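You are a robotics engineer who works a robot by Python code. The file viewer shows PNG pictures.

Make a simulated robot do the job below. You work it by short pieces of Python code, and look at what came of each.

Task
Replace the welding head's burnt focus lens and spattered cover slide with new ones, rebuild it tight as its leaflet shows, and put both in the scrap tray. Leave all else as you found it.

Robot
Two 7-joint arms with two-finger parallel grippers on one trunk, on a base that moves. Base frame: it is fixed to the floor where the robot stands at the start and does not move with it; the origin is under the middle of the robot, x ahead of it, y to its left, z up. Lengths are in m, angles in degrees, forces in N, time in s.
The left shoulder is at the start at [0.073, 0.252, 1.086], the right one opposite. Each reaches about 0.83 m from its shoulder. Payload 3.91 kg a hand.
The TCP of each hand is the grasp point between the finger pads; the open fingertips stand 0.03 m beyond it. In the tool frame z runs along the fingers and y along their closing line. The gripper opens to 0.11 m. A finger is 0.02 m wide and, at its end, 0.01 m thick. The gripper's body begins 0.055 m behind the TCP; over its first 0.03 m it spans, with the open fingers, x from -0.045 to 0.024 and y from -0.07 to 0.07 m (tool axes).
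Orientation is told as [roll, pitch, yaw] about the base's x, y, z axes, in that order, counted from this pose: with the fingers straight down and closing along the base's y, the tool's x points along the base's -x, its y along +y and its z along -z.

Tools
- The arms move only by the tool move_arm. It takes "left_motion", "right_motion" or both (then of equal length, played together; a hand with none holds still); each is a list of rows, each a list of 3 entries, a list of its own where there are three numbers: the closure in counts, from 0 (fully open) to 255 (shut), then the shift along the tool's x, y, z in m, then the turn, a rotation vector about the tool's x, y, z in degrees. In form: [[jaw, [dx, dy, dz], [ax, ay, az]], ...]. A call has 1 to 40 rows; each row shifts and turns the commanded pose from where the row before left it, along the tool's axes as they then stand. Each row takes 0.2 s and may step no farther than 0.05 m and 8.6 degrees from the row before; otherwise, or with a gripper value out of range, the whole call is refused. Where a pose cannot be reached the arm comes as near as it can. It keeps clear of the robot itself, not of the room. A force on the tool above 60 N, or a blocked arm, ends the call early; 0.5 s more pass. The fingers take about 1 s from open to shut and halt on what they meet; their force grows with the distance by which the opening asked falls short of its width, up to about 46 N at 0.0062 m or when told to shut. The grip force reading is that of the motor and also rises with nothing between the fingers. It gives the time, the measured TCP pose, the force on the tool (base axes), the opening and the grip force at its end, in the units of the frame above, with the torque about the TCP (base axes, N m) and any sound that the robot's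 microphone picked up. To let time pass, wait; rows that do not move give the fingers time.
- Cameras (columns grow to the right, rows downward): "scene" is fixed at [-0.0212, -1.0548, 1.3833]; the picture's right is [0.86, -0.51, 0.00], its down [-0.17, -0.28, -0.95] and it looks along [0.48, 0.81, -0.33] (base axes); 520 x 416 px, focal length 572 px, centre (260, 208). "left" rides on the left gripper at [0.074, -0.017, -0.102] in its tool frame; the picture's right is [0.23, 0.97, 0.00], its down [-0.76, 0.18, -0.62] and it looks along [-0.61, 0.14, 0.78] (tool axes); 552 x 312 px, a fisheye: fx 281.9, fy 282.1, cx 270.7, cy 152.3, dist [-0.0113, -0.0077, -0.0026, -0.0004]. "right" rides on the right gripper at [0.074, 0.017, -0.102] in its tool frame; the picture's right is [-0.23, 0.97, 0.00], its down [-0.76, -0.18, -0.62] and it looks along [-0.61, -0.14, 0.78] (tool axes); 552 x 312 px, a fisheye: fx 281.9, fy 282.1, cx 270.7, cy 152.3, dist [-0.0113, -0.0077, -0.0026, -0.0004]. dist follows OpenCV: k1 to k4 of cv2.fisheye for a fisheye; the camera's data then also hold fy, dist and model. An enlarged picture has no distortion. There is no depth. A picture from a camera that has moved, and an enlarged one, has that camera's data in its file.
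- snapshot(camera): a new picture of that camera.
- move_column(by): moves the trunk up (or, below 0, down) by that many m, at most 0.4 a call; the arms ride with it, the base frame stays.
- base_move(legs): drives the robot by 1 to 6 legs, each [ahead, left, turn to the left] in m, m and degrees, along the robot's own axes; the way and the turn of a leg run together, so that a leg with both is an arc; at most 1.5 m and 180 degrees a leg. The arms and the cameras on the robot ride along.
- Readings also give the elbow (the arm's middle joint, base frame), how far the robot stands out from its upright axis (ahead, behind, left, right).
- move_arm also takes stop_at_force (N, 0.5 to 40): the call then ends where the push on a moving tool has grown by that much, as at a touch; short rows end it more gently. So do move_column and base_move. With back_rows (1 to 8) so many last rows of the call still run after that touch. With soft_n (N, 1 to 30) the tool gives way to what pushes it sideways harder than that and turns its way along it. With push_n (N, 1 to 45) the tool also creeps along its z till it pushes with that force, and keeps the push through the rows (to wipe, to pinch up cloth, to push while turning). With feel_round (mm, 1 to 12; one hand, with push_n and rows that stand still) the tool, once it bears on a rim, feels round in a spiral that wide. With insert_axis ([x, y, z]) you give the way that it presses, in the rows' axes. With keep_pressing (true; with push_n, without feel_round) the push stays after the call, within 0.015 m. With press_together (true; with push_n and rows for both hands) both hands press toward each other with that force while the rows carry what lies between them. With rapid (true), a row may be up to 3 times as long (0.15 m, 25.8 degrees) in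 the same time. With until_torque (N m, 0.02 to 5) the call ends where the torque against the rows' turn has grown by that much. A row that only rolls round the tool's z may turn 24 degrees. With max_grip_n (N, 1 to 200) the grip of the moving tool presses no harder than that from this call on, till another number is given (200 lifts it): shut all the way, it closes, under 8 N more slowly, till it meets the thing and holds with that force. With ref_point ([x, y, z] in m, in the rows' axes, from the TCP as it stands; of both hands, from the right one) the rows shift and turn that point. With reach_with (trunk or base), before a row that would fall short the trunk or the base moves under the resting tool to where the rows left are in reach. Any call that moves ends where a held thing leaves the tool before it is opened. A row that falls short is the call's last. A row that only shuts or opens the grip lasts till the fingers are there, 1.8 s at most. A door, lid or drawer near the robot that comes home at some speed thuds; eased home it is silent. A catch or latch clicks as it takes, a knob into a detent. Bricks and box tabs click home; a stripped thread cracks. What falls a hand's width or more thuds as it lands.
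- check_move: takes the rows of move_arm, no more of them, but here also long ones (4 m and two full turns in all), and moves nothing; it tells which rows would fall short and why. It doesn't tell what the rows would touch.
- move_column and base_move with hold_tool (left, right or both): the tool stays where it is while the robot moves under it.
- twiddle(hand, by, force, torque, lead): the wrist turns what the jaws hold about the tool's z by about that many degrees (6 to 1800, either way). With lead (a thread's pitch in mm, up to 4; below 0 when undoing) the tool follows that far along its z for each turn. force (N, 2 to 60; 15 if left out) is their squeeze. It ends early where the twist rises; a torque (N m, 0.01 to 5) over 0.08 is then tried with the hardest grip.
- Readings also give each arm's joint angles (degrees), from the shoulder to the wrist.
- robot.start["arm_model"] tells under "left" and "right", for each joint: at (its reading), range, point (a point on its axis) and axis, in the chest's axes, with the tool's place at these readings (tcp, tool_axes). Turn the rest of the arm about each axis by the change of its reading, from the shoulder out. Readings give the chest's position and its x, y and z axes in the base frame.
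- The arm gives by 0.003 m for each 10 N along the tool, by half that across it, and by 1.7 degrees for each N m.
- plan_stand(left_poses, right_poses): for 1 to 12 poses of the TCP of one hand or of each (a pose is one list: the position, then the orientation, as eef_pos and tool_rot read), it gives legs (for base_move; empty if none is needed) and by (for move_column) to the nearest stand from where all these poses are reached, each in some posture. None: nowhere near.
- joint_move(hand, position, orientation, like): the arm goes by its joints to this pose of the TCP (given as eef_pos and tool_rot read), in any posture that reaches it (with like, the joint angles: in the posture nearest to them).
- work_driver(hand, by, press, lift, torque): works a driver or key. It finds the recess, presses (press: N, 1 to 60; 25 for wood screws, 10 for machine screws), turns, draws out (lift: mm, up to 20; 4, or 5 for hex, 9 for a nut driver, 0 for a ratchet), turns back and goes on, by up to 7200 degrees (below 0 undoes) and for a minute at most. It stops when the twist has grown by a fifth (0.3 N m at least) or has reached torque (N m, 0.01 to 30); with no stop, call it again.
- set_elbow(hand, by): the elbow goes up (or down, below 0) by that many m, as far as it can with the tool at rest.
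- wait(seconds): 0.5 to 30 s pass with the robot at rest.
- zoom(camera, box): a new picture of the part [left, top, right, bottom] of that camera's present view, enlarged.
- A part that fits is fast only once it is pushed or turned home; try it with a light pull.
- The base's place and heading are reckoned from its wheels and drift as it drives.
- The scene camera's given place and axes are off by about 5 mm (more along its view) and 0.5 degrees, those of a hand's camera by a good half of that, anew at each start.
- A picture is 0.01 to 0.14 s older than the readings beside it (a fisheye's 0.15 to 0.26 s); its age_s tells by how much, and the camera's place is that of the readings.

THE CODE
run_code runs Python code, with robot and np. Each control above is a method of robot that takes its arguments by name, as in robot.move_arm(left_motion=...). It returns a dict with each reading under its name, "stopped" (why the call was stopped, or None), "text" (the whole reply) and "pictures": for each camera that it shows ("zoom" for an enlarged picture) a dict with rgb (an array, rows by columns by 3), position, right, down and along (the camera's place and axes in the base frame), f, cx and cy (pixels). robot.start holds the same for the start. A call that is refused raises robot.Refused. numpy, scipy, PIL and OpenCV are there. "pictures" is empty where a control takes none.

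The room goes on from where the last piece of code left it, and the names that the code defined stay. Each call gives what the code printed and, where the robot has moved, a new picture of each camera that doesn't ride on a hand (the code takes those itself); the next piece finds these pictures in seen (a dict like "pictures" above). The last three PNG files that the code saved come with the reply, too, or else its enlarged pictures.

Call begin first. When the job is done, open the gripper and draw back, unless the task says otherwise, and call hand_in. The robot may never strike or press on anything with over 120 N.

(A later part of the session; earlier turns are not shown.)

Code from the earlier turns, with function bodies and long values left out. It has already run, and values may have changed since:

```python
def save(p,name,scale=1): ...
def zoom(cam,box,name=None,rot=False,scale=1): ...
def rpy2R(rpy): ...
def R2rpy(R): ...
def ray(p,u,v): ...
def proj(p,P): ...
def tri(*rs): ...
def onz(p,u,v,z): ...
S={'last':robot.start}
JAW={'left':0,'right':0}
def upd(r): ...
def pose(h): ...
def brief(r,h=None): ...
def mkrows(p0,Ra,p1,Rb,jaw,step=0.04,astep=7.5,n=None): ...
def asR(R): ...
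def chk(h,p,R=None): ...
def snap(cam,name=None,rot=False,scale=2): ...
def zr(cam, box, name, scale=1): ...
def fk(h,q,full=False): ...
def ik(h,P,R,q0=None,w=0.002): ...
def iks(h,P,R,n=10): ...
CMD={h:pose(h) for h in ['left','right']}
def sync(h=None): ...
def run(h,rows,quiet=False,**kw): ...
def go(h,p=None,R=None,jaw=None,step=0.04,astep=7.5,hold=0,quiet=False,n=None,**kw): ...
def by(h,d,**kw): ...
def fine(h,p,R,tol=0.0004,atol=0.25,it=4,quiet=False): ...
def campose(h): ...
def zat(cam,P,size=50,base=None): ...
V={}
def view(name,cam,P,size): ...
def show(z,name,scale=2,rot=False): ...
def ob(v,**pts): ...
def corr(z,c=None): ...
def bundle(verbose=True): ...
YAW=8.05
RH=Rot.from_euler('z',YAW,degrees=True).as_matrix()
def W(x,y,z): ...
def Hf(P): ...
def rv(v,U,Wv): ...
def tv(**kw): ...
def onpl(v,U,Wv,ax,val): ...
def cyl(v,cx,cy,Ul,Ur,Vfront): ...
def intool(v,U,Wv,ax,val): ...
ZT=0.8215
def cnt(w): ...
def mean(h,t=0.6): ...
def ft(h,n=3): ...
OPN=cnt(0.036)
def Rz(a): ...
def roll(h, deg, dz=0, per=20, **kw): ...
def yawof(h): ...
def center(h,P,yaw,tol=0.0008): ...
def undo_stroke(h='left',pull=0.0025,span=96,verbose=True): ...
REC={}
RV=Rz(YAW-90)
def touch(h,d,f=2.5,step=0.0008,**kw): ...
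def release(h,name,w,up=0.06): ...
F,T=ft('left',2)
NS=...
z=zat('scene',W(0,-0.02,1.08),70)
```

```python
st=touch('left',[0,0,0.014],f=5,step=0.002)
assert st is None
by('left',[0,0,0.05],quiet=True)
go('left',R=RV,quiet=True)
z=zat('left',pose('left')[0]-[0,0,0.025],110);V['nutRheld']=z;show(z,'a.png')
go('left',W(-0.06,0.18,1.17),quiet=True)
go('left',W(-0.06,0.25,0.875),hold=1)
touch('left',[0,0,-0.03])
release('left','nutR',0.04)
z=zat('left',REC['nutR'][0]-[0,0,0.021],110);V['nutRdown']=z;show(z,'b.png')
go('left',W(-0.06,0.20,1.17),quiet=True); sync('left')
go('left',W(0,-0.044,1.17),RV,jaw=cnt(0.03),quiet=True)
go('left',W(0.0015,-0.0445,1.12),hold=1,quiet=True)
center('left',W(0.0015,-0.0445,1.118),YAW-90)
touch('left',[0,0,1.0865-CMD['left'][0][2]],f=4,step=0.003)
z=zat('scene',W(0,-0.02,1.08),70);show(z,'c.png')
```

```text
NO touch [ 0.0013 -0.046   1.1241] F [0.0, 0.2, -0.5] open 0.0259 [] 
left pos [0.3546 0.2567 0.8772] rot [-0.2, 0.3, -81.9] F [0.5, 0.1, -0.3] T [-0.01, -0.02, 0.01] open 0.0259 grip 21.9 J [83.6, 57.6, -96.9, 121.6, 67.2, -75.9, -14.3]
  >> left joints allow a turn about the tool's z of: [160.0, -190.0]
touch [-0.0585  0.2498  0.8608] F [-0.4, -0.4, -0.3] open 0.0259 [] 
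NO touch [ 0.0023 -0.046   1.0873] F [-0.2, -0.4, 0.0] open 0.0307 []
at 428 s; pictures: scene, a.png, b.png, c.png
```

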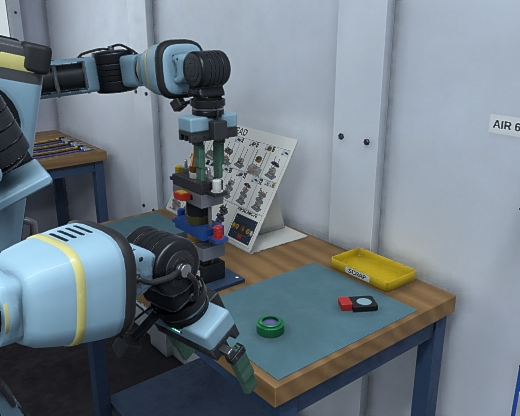

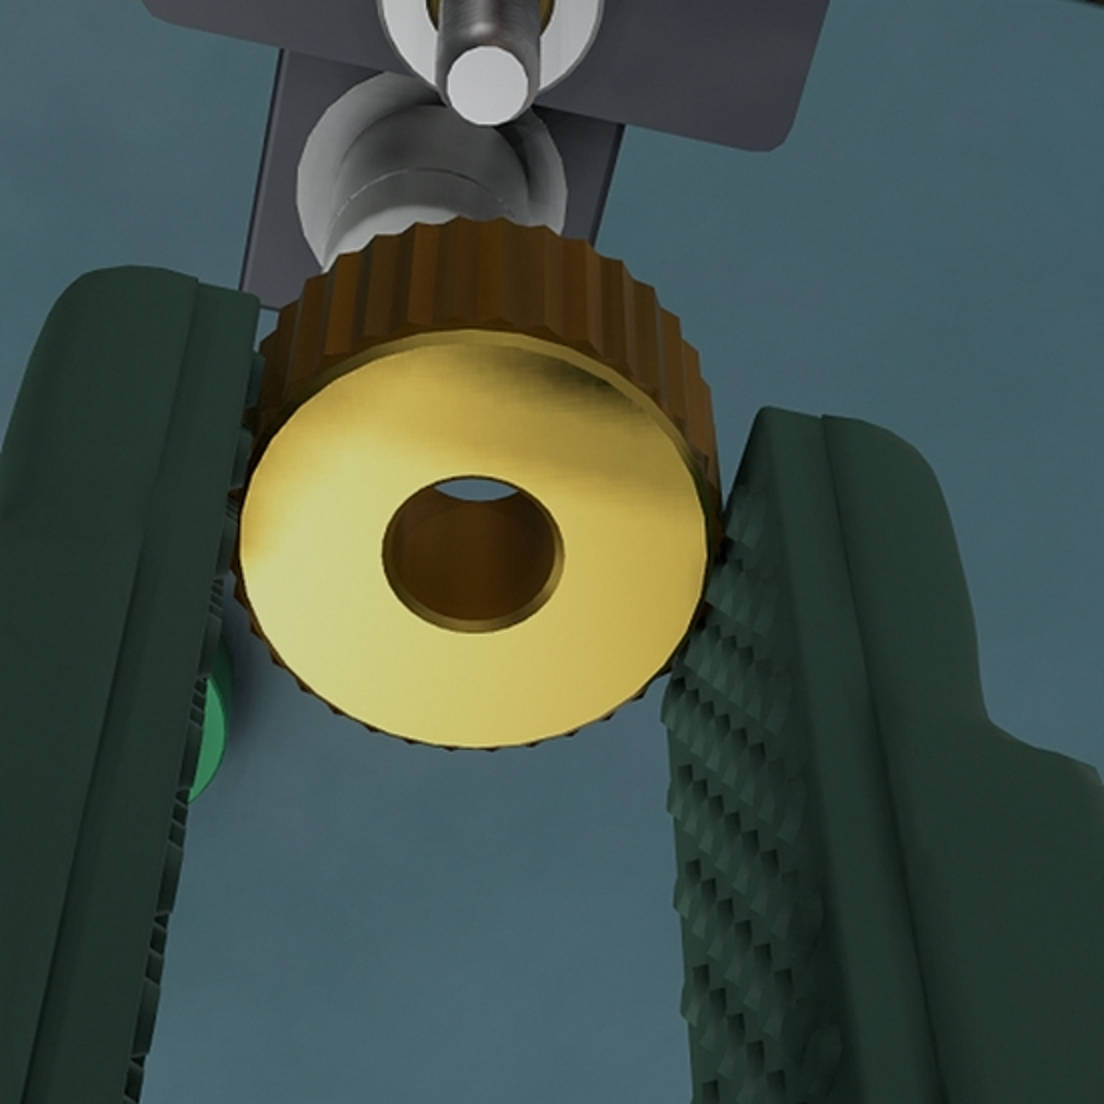

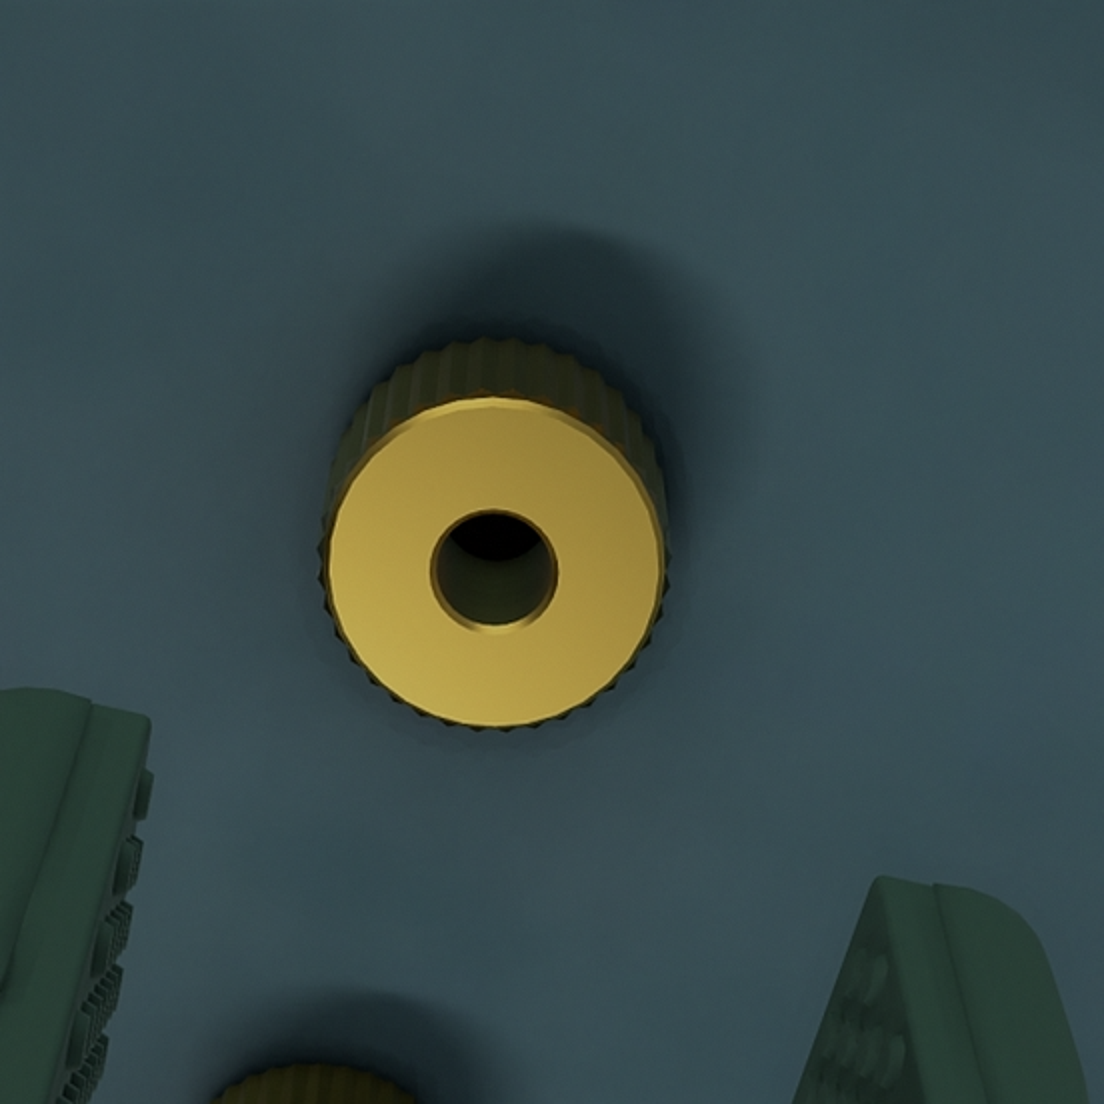

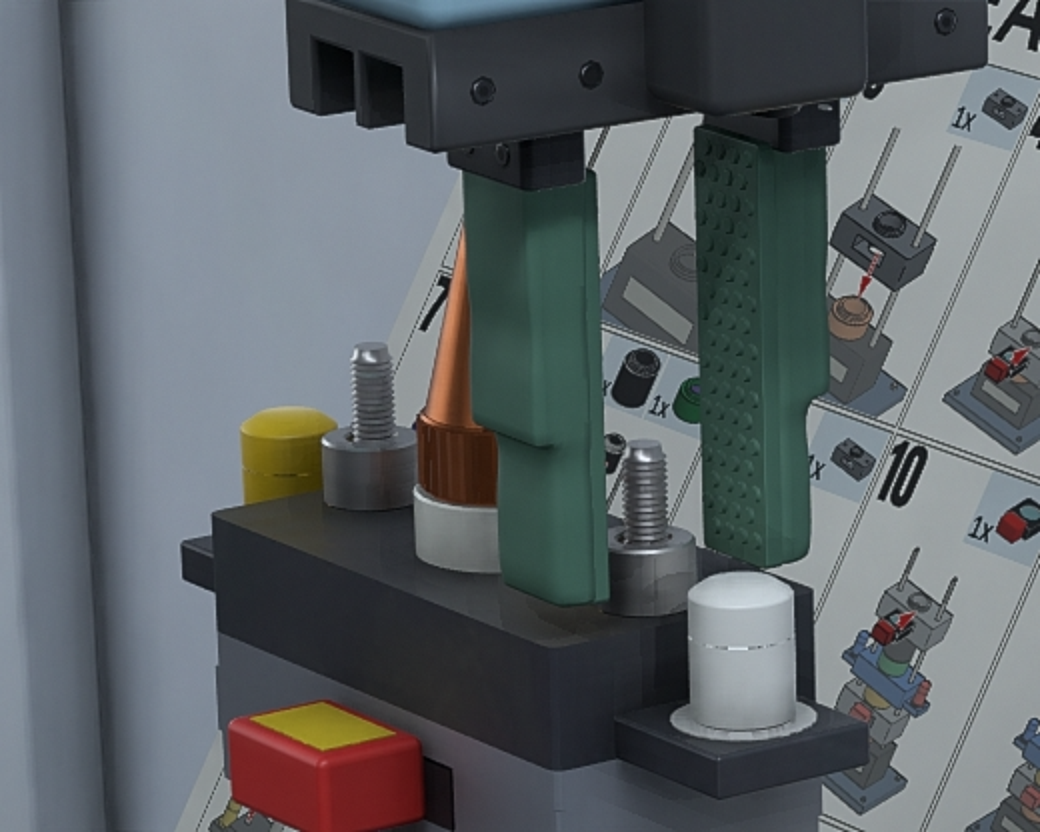

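```python
def grip(h,f,hold=3):
    r=go(h,jaw=255,hold=hold,max_grip_n=f,quiet=True);F=mean(h,0.5)
    print('grip open',S['last'][h+'_opening'],'force',S['last'][h+'_grip_force'],'F',RH.T@F,'T',S['last'][h+'_ft_torque'],'at',Hf(pose(h)[0]),S['last'][h+'_tool_rot']);return F
def place_small(name,X,Y,w):
    go('left',W(-0.06,0.18,1.17),RV,quiet=True)
    go('left',W(X,Y,0.872),hold=1,quiet=True)
    touch('left',[0,0,-0.03],f=3)
    release('left',name,w)
    z=zat('left',REC[name][0]-[0,0,0.021],110);V[name+'down']=z
    go('left',W(-0.06,0.20,1.17),quiet=True); sync('left')
    return z
F=grip('left',20);REC['slvR_on']=pose('left')
st=touch('left',[0,0,0.032],f=6,step=0.002); assert st is None
by('left',[0,0,0.05],quiet=True)
z=zat('left',pose('left')[0]-[0,0,0.025],110);V['slvRheld']=z;show(z,'a.png')
show(place_small('slvR',-0.06,0.32,0.03),'b.png')
go('left',W(0,0.044,1.17),RV,jaw=cnt(0.03),quiet=True)
go('left',W(0.0008,0.0438,1.12),hold=1,quiet=True)
center('left',W(0.0008,0.0438,1.118),YAW-90)
touch('left',[0,0,1.0865-CMD['left'][0][2]],f=4,step=0.003)
z=zat('scene',W(0,0.02,1.08),70);show(z,'c.png')
```

```text
grip open 0.0167 force 17.2 F [-2.0697  1.5047  0.    ] T [0.03, 0.08, -0.03] at [ 0.0019 -0.0462  1.0874] [-0.2, 0.2, -82.0]
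NO touch [ 0.0052 -0.0466  1.1178] F [0.7, 0.2, -0.4] open 0.0166 [] 
touch [-0.0613  0.3199  0.8575] F [0.4, 0.0, 0.4] open 0.0166 [] 
NO touch [0.0009 0.0462 1.0833] F [0.2, 0.4, 0.7] open 0.0306 []
at 455 s; pictures: scene, a.png, b.png, c.png
```

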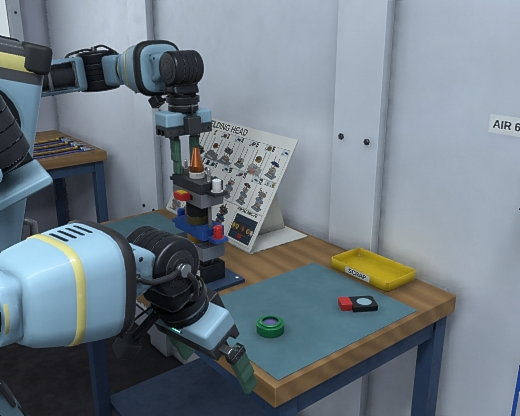

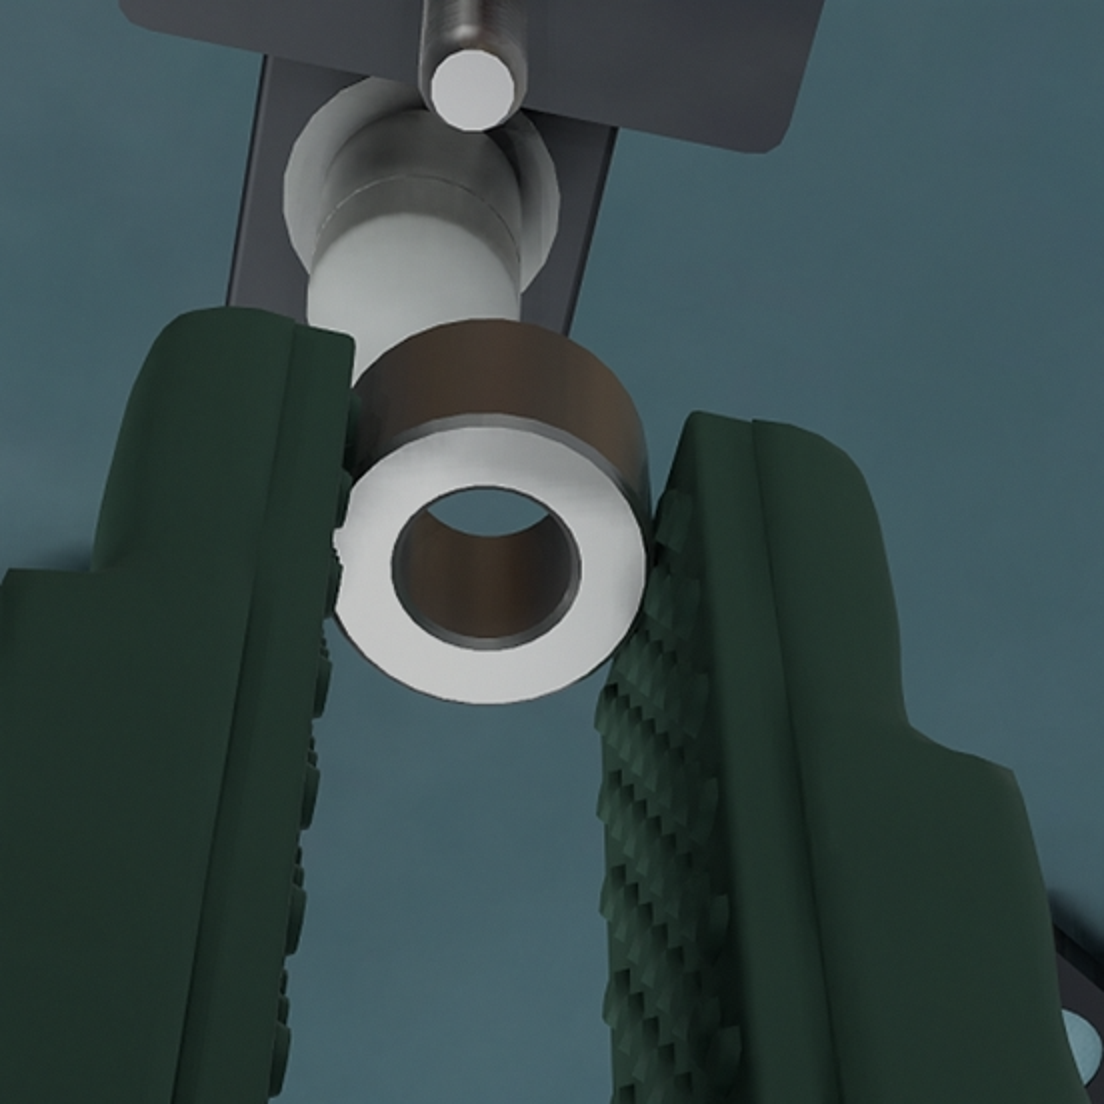

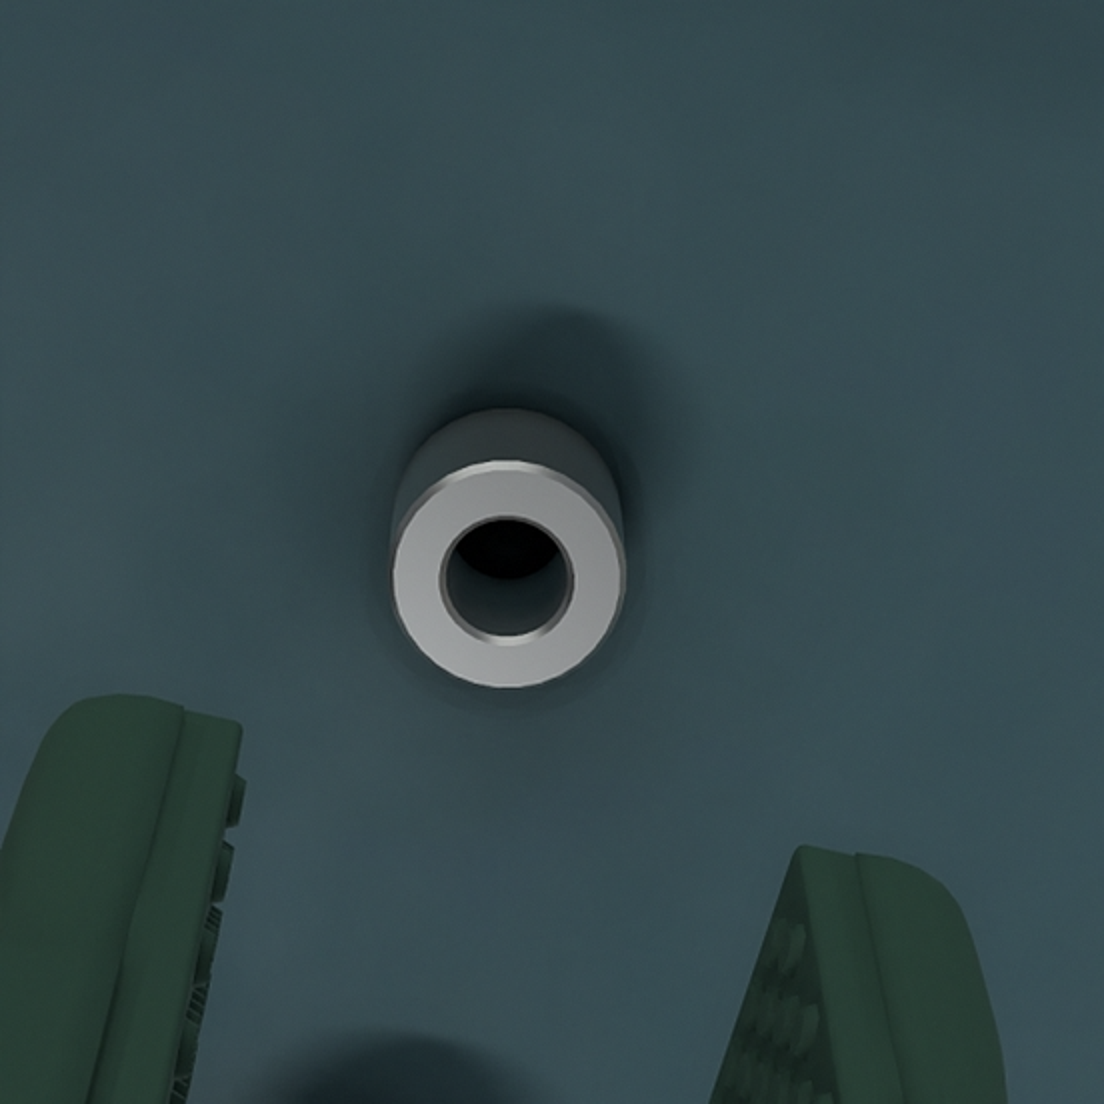

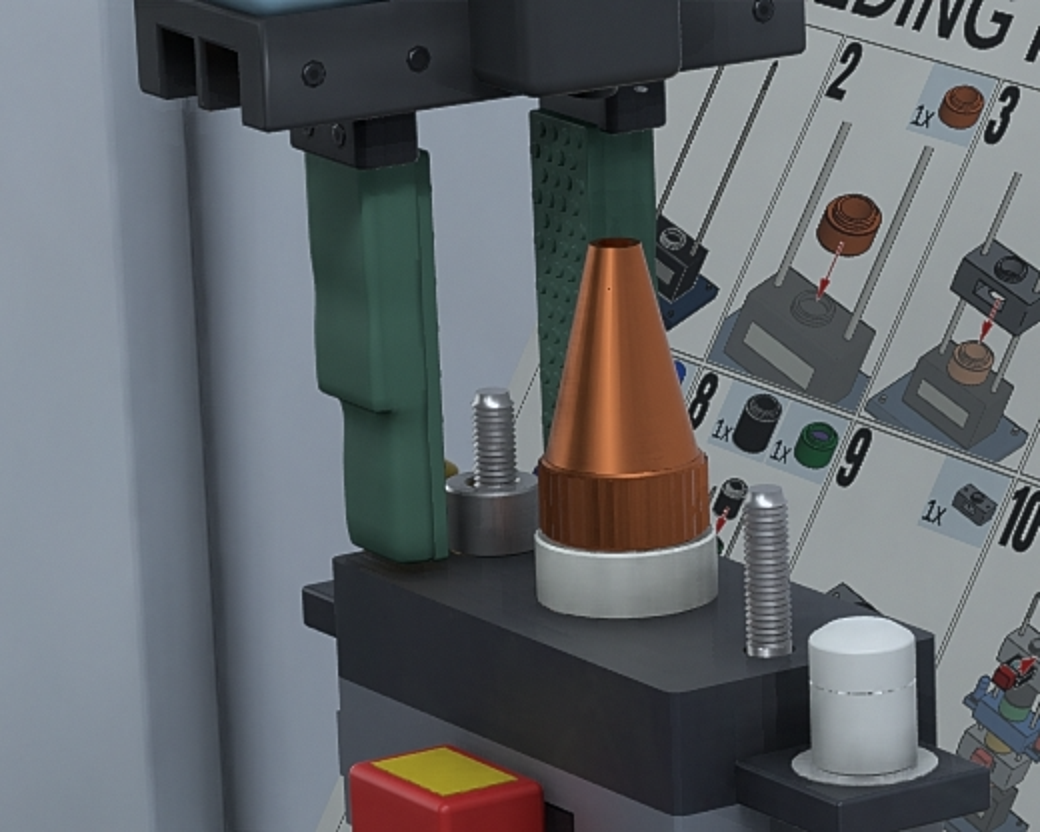

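```python
by('left',RH@np.array([0,-0.001,0.002]),hold=1,quiet=True)
F=grip('left',20);REC['slvL_on']=pose('left')
st=touch('left',[0,0,0.034],f=6,step=0.002); assert st is None
by('left',[0,0,0.05],quiet=True)
z=zat('left',pose('left')[0]-[0,0,0.025],110);V['slvLheld']=z
show(place_small('slvL',-0.06,0.39,0.03),'b.png')
go('left',W(0,0,1.17),RV,jaw=cnt(0.075),quiet=True)
go('left',W(0.001,0,1.11),hold=1,quiet=True)
center('left',W(0.001,0,1.105),YAW-90)
touch('left',[0,0,1.0695-pose('left')[0][2]],f=4,step=0.003)
z=zat('scene',W(0,0.0,1.08),90);show(z,'c.png')
snap('left','a.png',rot=True)
```

```text
grip open 0.0166 force 17.5 F [ 0.3154 -0.0547  0.28  ] T [-0.06, 0.0, 0.01] at [0.0008 0.0436 1.0858] [0.1, -0.1, -82.0]
NO touch [-0.0004  0.0434  1.1186] F [-0.5, 0.1, -0.4] open 0.0166 [] 
touch [-0.0591  0.3891  0.8565] F [-0.4, -0.1, -0.2] open 0.0166 [] 
NO touch [0.0007 0.0014 1.0688] F [-0.1, -0.4, 0.9] open 0.0752 []
at 483 s; pictures: scene, b.png, c.png, a.png
```

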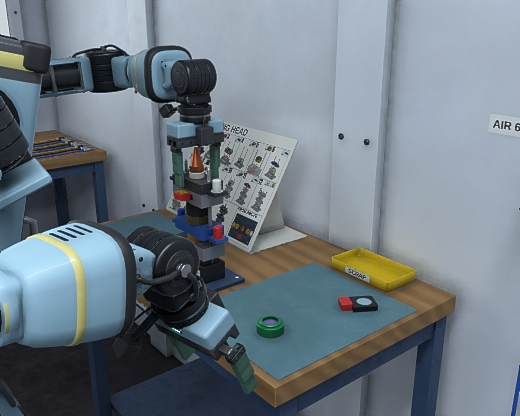

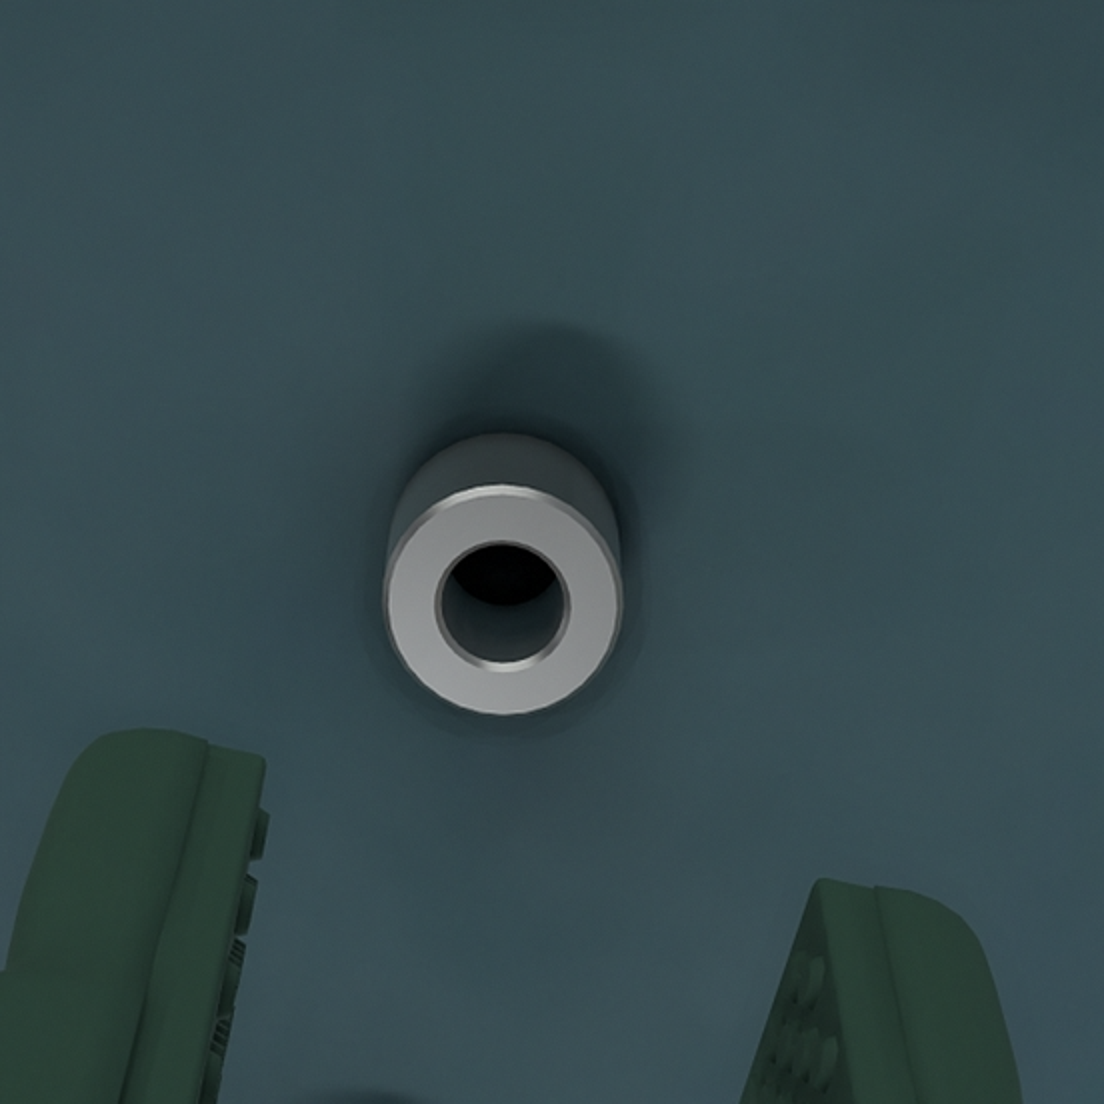

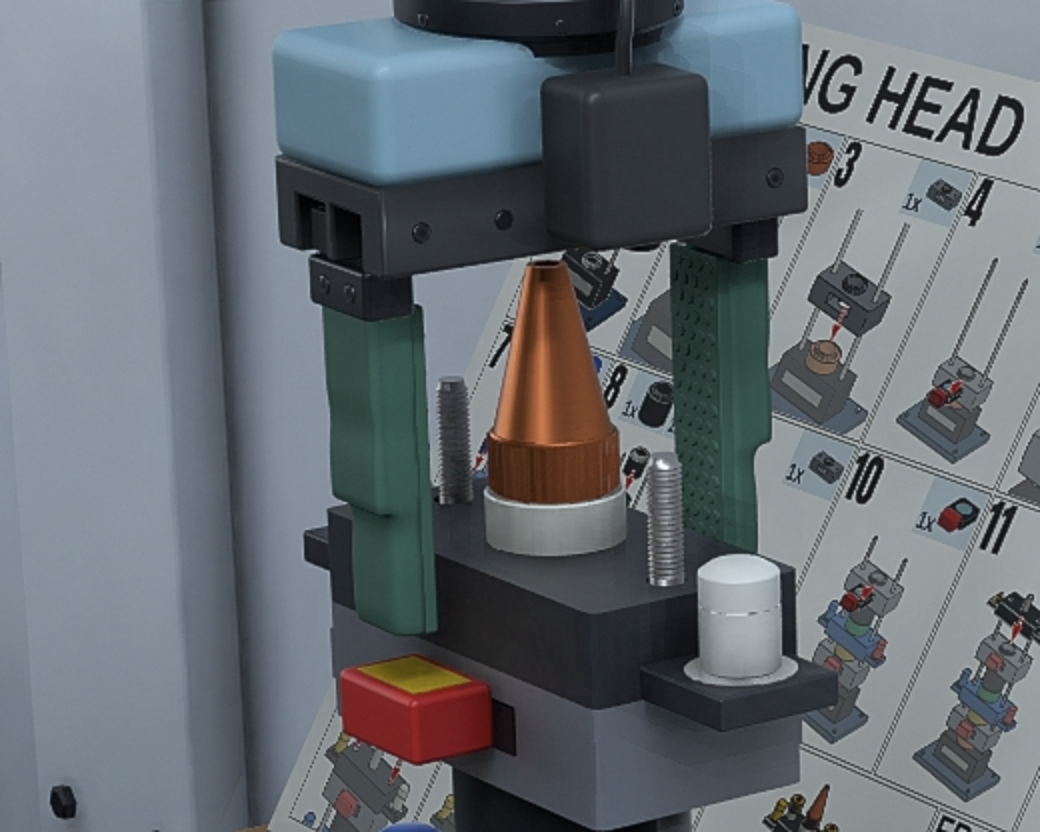

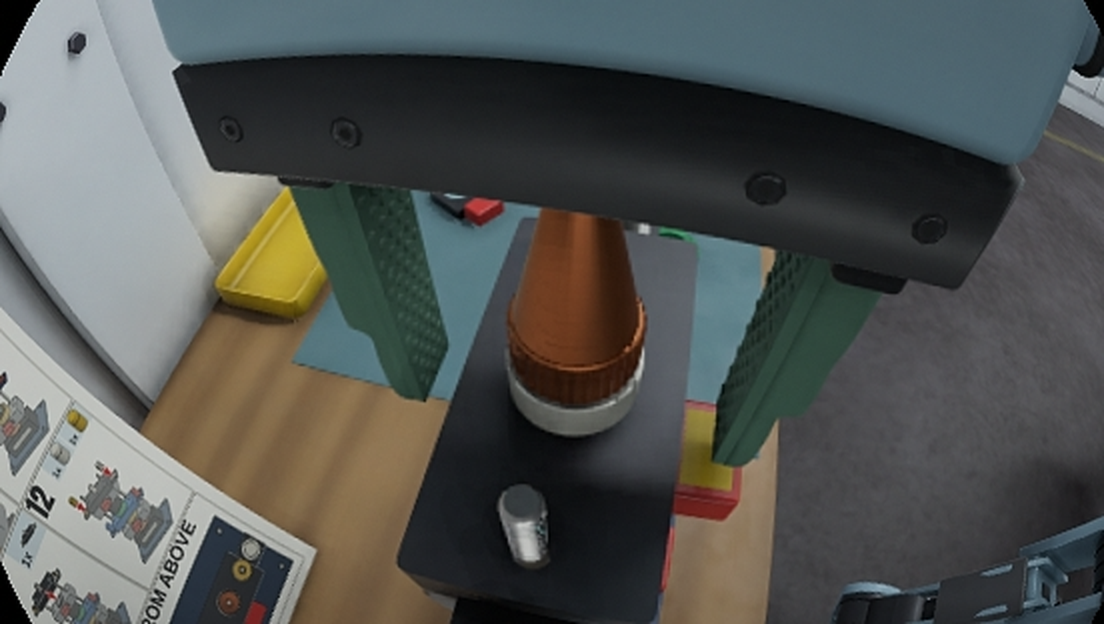

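```python
F=grip('left',200);REC['plate_on']=pose('left')
V['plate_on']=zat('left',pose('left')[0]-[0,0,0.025],200)
def slide_z(h,dz,seg=0.008,f=12,gain=0.00012,step=0.002):
    n=int(np.ceil(abs(dz)/seg));log=[]
    for i in range(n):
        p0,Ra=CMD[h]
        r=upd(robot.move_arm(**{h+'_motion':mkrows(p0,Ra,p0+[0,0,dz/n],Ra,JAW[h],step)},stop_at_force=f))
        if r['stopped']: sync(h)
        else: CMD[h]=(p0+[0,0,dz/n],Ra)
        F=mean(h,0.5);print(Hf(pose(h)[0]),S['last'][h+'_tool_rot'],'F',RH.T@F,'T',S['last'][h+'_ft_torque'],S['last'][h+'_opening'],'STOP' if r['stopped'] else '')
        if r['stopped']: return r['stopped']
        if np.hypot(F[0],F[1])>1.5: by(h,[F[0]*gain,F[1]*gain,0],quiet=True)
st=slide_z('left',0.040)
z=zat('scene',W(0,0.0,1.08),90);show(z,'c.png')
```

```text
grip open 0.0557 force 45.7 F [-0.0577 -0.1938 -0.35  ] T [-0.02, -0.01, -0.02] at [0.0006 0.0016 1.0691] [0.0, 0.0, -82.0]
[ 0.0009 -0.001   1.0767] [0.0, 0.0, -82.0] F [ 0.0368 -0.0254 -5.52  ] T [0.01, -0.05, 0.01] 0.0557 
[ 0.0017 -0.0009  1.0846] [0.0, 0.0, -82.0] F [ 0.0254  0.0368 -5.73  ] T [-0.03, 0.02, 0.0] 0.0557 
[ 0.0016 -0.0001  1.0927] [0.0, 0.0, -82.0] F [-0.2393  0.2358 -5.52  ] T [0.0, 0.01, 0.0] 0.0557 
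[0.0002 0.     1.1009] [0.0, 0.0, -82.0] F [ 0.1109 -0.4298 -5.58  ] T [-0.01, 0.0, 0.01] 0.0557 
[0.0009 0.001  1.1079] [0.1, 0.1, -82.2] F [ 1.5022 -0.2327 -5.4   ] T [0.0, -0.01, -0.09] 0.0557
at 494 s; pictures: scene, c.png
```

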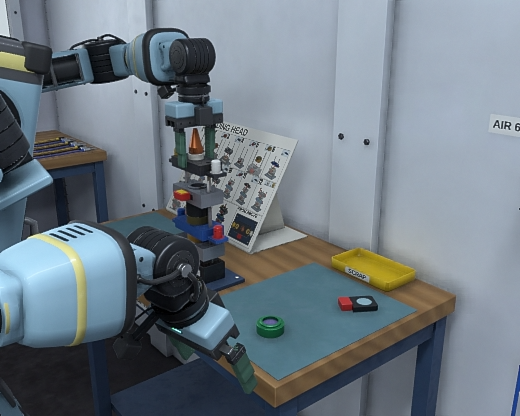

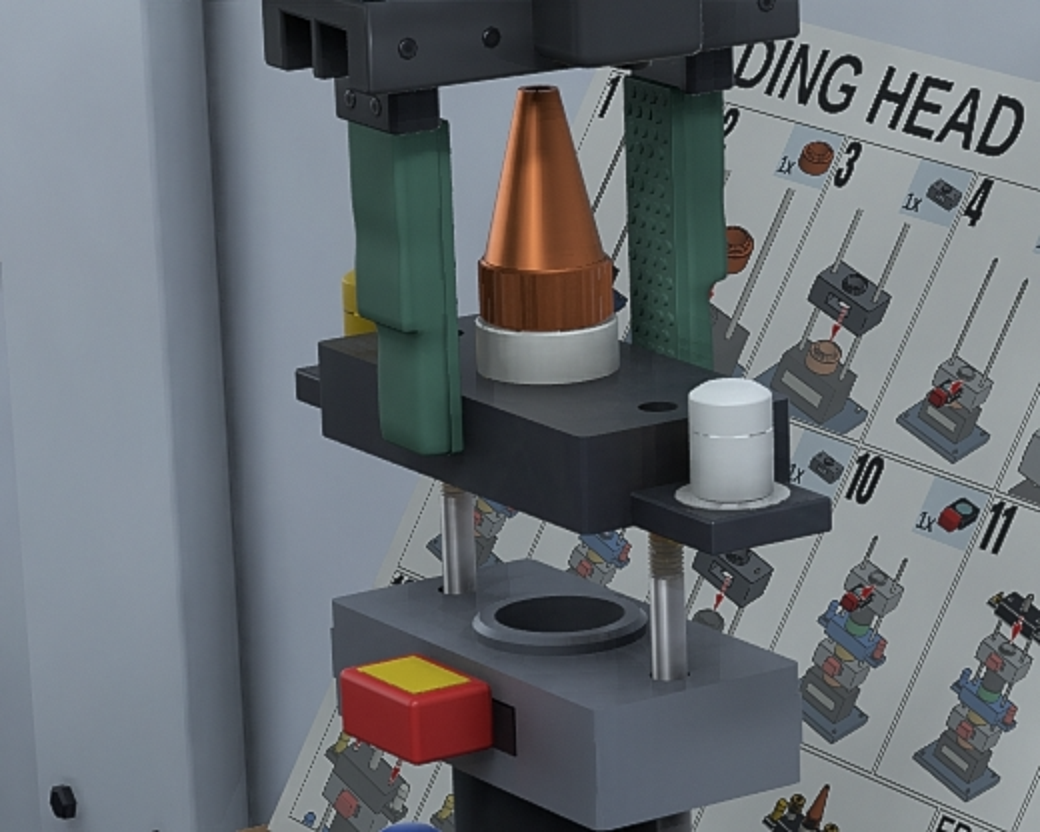

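```python
V['plate_40']=zat('left',pose('left')[0]-[0,0,0.025],200);V['plate_40s']=z;REC['plate_40']=pose('left')
st=slide_z('left',0.016); assert st is None
REC['plate_56']=pose('left');V['plate_56s']=zat('scene',W(0,0.0,1.08),90);show(V['plate_56s'],'a.png')
by('left',[0,0,0.04],step=0.015,quiet=True)
go('left',W(0.05,0.37,1.165),step=0.025,quiet=True)
go('left',W(0.05,0.37,0.88),step=0.025,hold=1,quiet=True); center('left',W(0.05,0.37,0.875),YAW-90)
touch('left',[0,0,-0.03],f=4)
print(mean('left'))
snap('left','b.png',rot=True)
```

```text
[0.0017 0.0022 1.1174] [0.0, 0.1, -82.1] F [ 0.2035  0.0823 -5.19  ] T [-0.01, 0.0, -0.04] 0.0557 
[0.0017 0.0005 1.1275] [0.0, 0.1, -82.1] F [-0.4726  0.1577 -5.1   ] T [-0.05, -0.01, 0.02] 0.0557 
touch [0.0505 0.372  0.861 ] F [0.6, 0.2, -5.8] open 0.0557 [] 
[-0.25  0.06 -5.8 ]
at 510 s; pictures: scene, a.png, b.png
```

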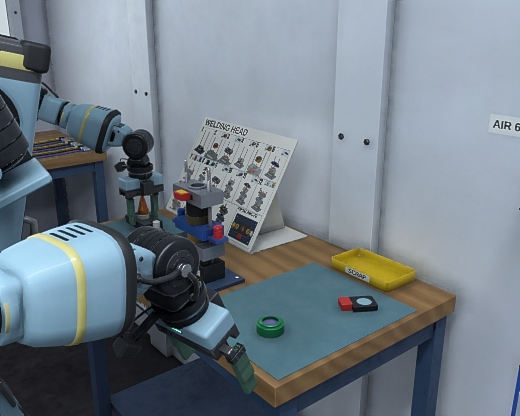

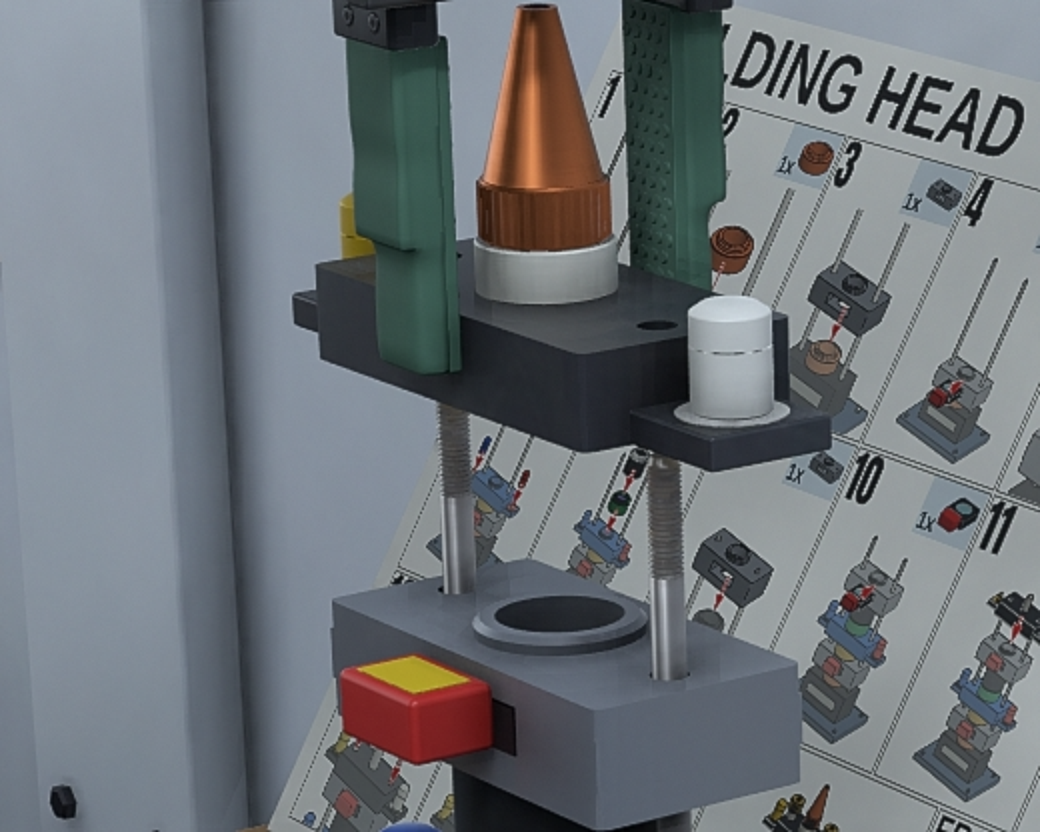

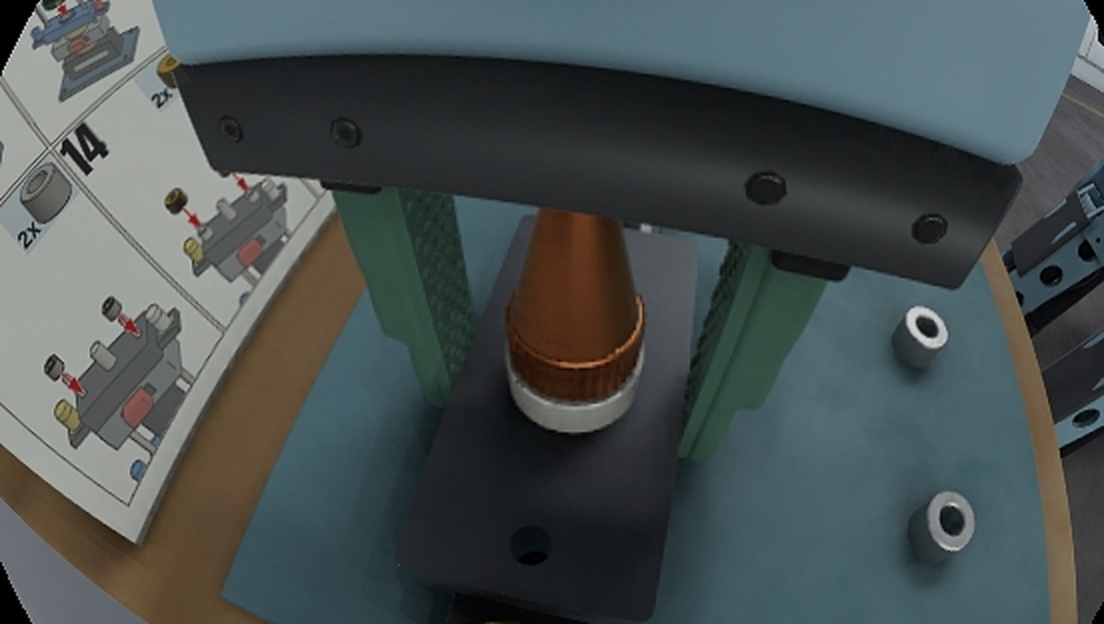

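```python
def settle(h,Fz=-1.0,step=0.0006,n=8):
    for i in range(n):
        F=mean(h,0.5)
        if F[2]>Fz: break
        by(h,[0,0,-step],quiet=True)
    print('settled',F,Hf(pose(h)[0]),S['last'][h+'_tool_rot'])
settle('left')
release('left','plate',0.08,up=0.11)
z=zat('left',REC['plate'][0]-[0,0,0.015],150);V['platedown']=z;show(z,'a.png')
go('left',W(0.03,0.30,1.17),quiet=True); sync('left')
go('left',W(0,-0.04,1.15),RV,quiet=True)
show(view('L6','left',W(0,0,1.03),130),'b.png')
```

```text
settled [-0.18 -0.4   0.01] [0.0507 0.3712 0.8617] [0.0, 0.1, -82.1]
at 522 s; pictures: scene, a.png, b.png
```

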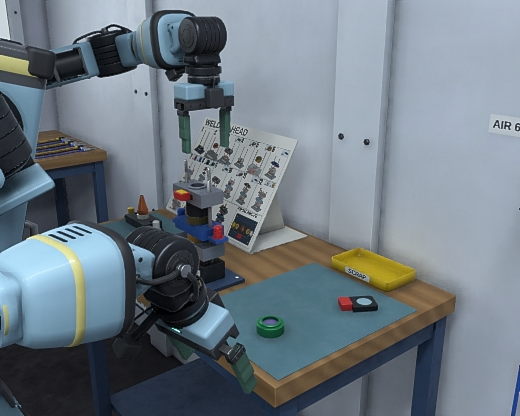

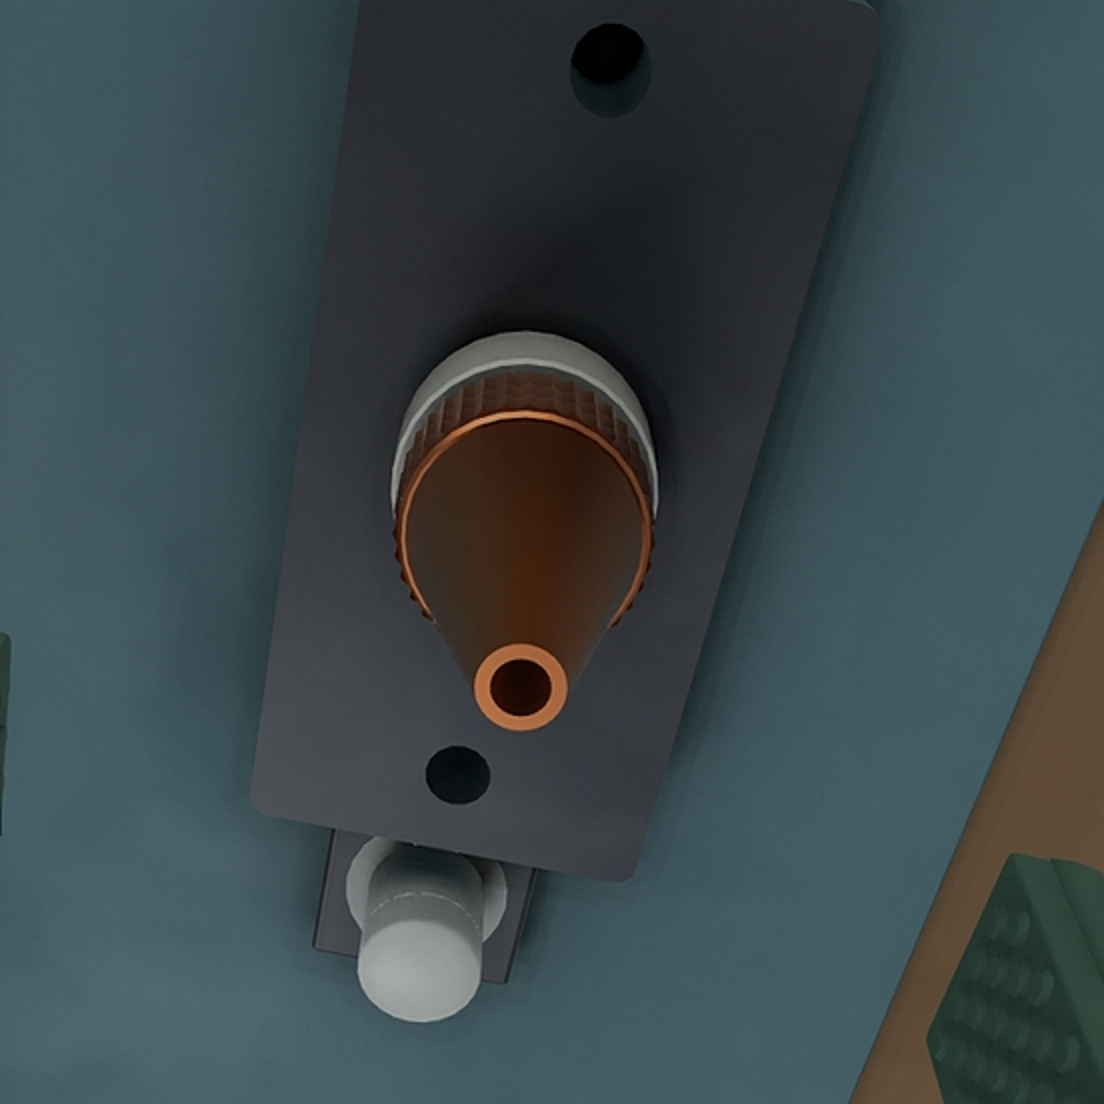

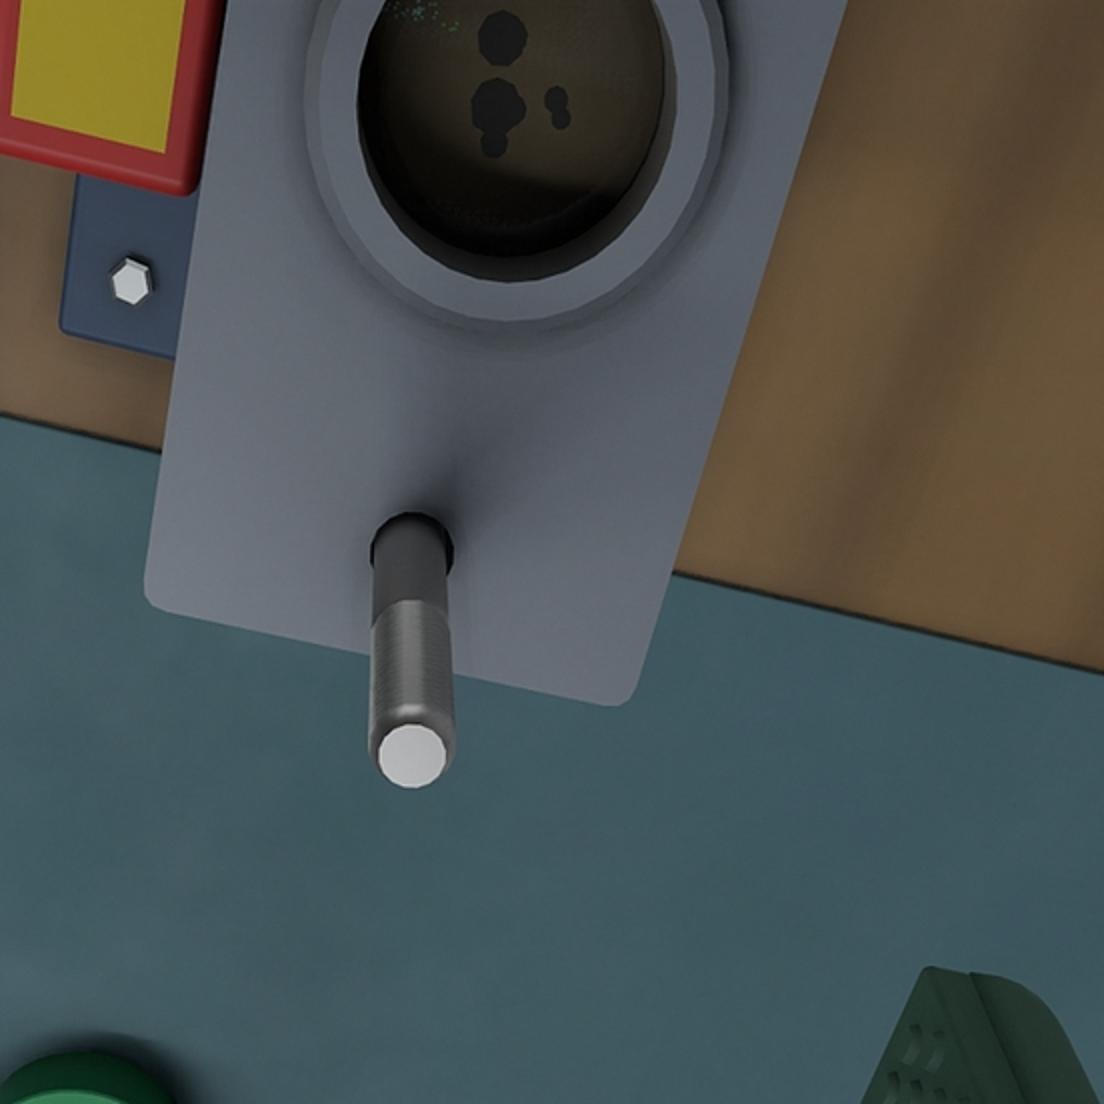

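```python
go('left',W(-0.02,0.22,1.17),quiet=True)
def onzv(v,U,Wv,z):
    o,d=rv(v,U,Wv);return o+d*(z-o[2])/d[2]
V['S3']=zoom('scene',[325,275,395,330]);V['S3']['cam']='scene';show(V['S3'],'a.png')
V['S4']=zoom('scene',[325,230,425,300]);V['S4']['cam']='scene';show(V['S4'],'b.png')
print('bottom corner',onzv('R5',500,432,ZT))
for zt in [0.0105,0.012]:
    c={n:onzv('R5',*uv,ZT+zt) for n,uv in dict(FR=(511,506),FL=(932,541),BR1=(429,803),BR2=(444,835),BL2=(763,854),BL1=(801,826),glass=(654,709)).items()}
    print(zt,c); d=c['BR1']-c['FR'];d2=c['BL1']-c['FL'];print(np.degrees(np.arctan2(d[1],d[0])),np.degrees(np.arctan2(d2[1],d2[0])),np.linalg.norm(c['FL']-c['FR']),np.linalg.norm(d))
print('handle',[onzv('R5',*uv,ZT+0.0165) for uv in [(636,366),(946,394),(880,560),(584,536)]])
print('lens',onzv('R4',591,656,ZT+0.0205),onzv('R4',432,655,ZT+0.0205),onzv('R4',751,655,ZT+0.0205),onzv('R4',314,630,ZT+0.017),onzv('R4',868,612,ZT+0.017))
for n,uv in dict(FL=(70,340),BL=(360,234),BR=(940,475),FR=(660,600)).items(): print('tray',n,onzv('S4',*uv,ZT+0.025))
```

```text
bottom corner [ 0.6382 -0.2844  0.8215]
0.0105 {'FR': array([ 0.6387, -0.2844,  0.832 ]), 'FL': array([ 0.657 , -0.2425,  0.832 ]), 'BR1': array([ 0.681 , -0.3026,  0.832 ]), 'BR2': array([ 0.6872, -0.3022,  0.832 ]), 'BL2': array([ 0.7033, -0.2657,  0.832 ]), 'BL1': array([ 0.6995, -0.2607,  0.832 ]), 'glass': array([ 0.6734, -0.2748,  0.832 ])}
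-23.304374478680167 -23.21403505871318 0.0457793140624804 0.0460614080058344
0.012 {'FR': array([ 0.6373, -0.2843,  0.8335]), 'FL': array([ 0.6555, -0.2427,  0.8335]), 'BR1': array([ 0.6793, -0.3024,  0.8335]), 'BR2': array([ 0.6854, -0.302 ,  0.8335]), 'BL2': array([ 0.7014, -0.2657,  0.8335]), 'BL1': array([ 0.6976, -0.2607,  0.8335]), 'glass': array([ 0.6718, -0.2747,  0.8335])}
-23.304374478680135 -23.21403505871322 0.045432097078185636 0.04571205145675367
handle [array([ 0.6195, -0.2692,  0.838 ]), array([ 0.6317, -0.2408,  0.838 ]), array([ 0.6519, -0.2487,  0.838 ]), array([ 0.6392, -0.2776,  0.838 ])]
lens [ 0.4612 -0.2607  0.842 ] [ 0.4594 -0.2757  0.842 ] [ 0.4628 -0.2456  0.842 ] [ 0.4573 -0.2869  0.8385] [ 0.4613 -0.234   0.8385]
tray FL [ 0.7264 -0.0928  0.8465]
tray BL [ 0.8205 -0.0791  0.8465]
tray BR [ 0.8415 -0.2419  0.8465]
tray FR [ 0.7505 -0.2559  0.8465]
at 524 s; pictures: scene, a.png, b.png
```

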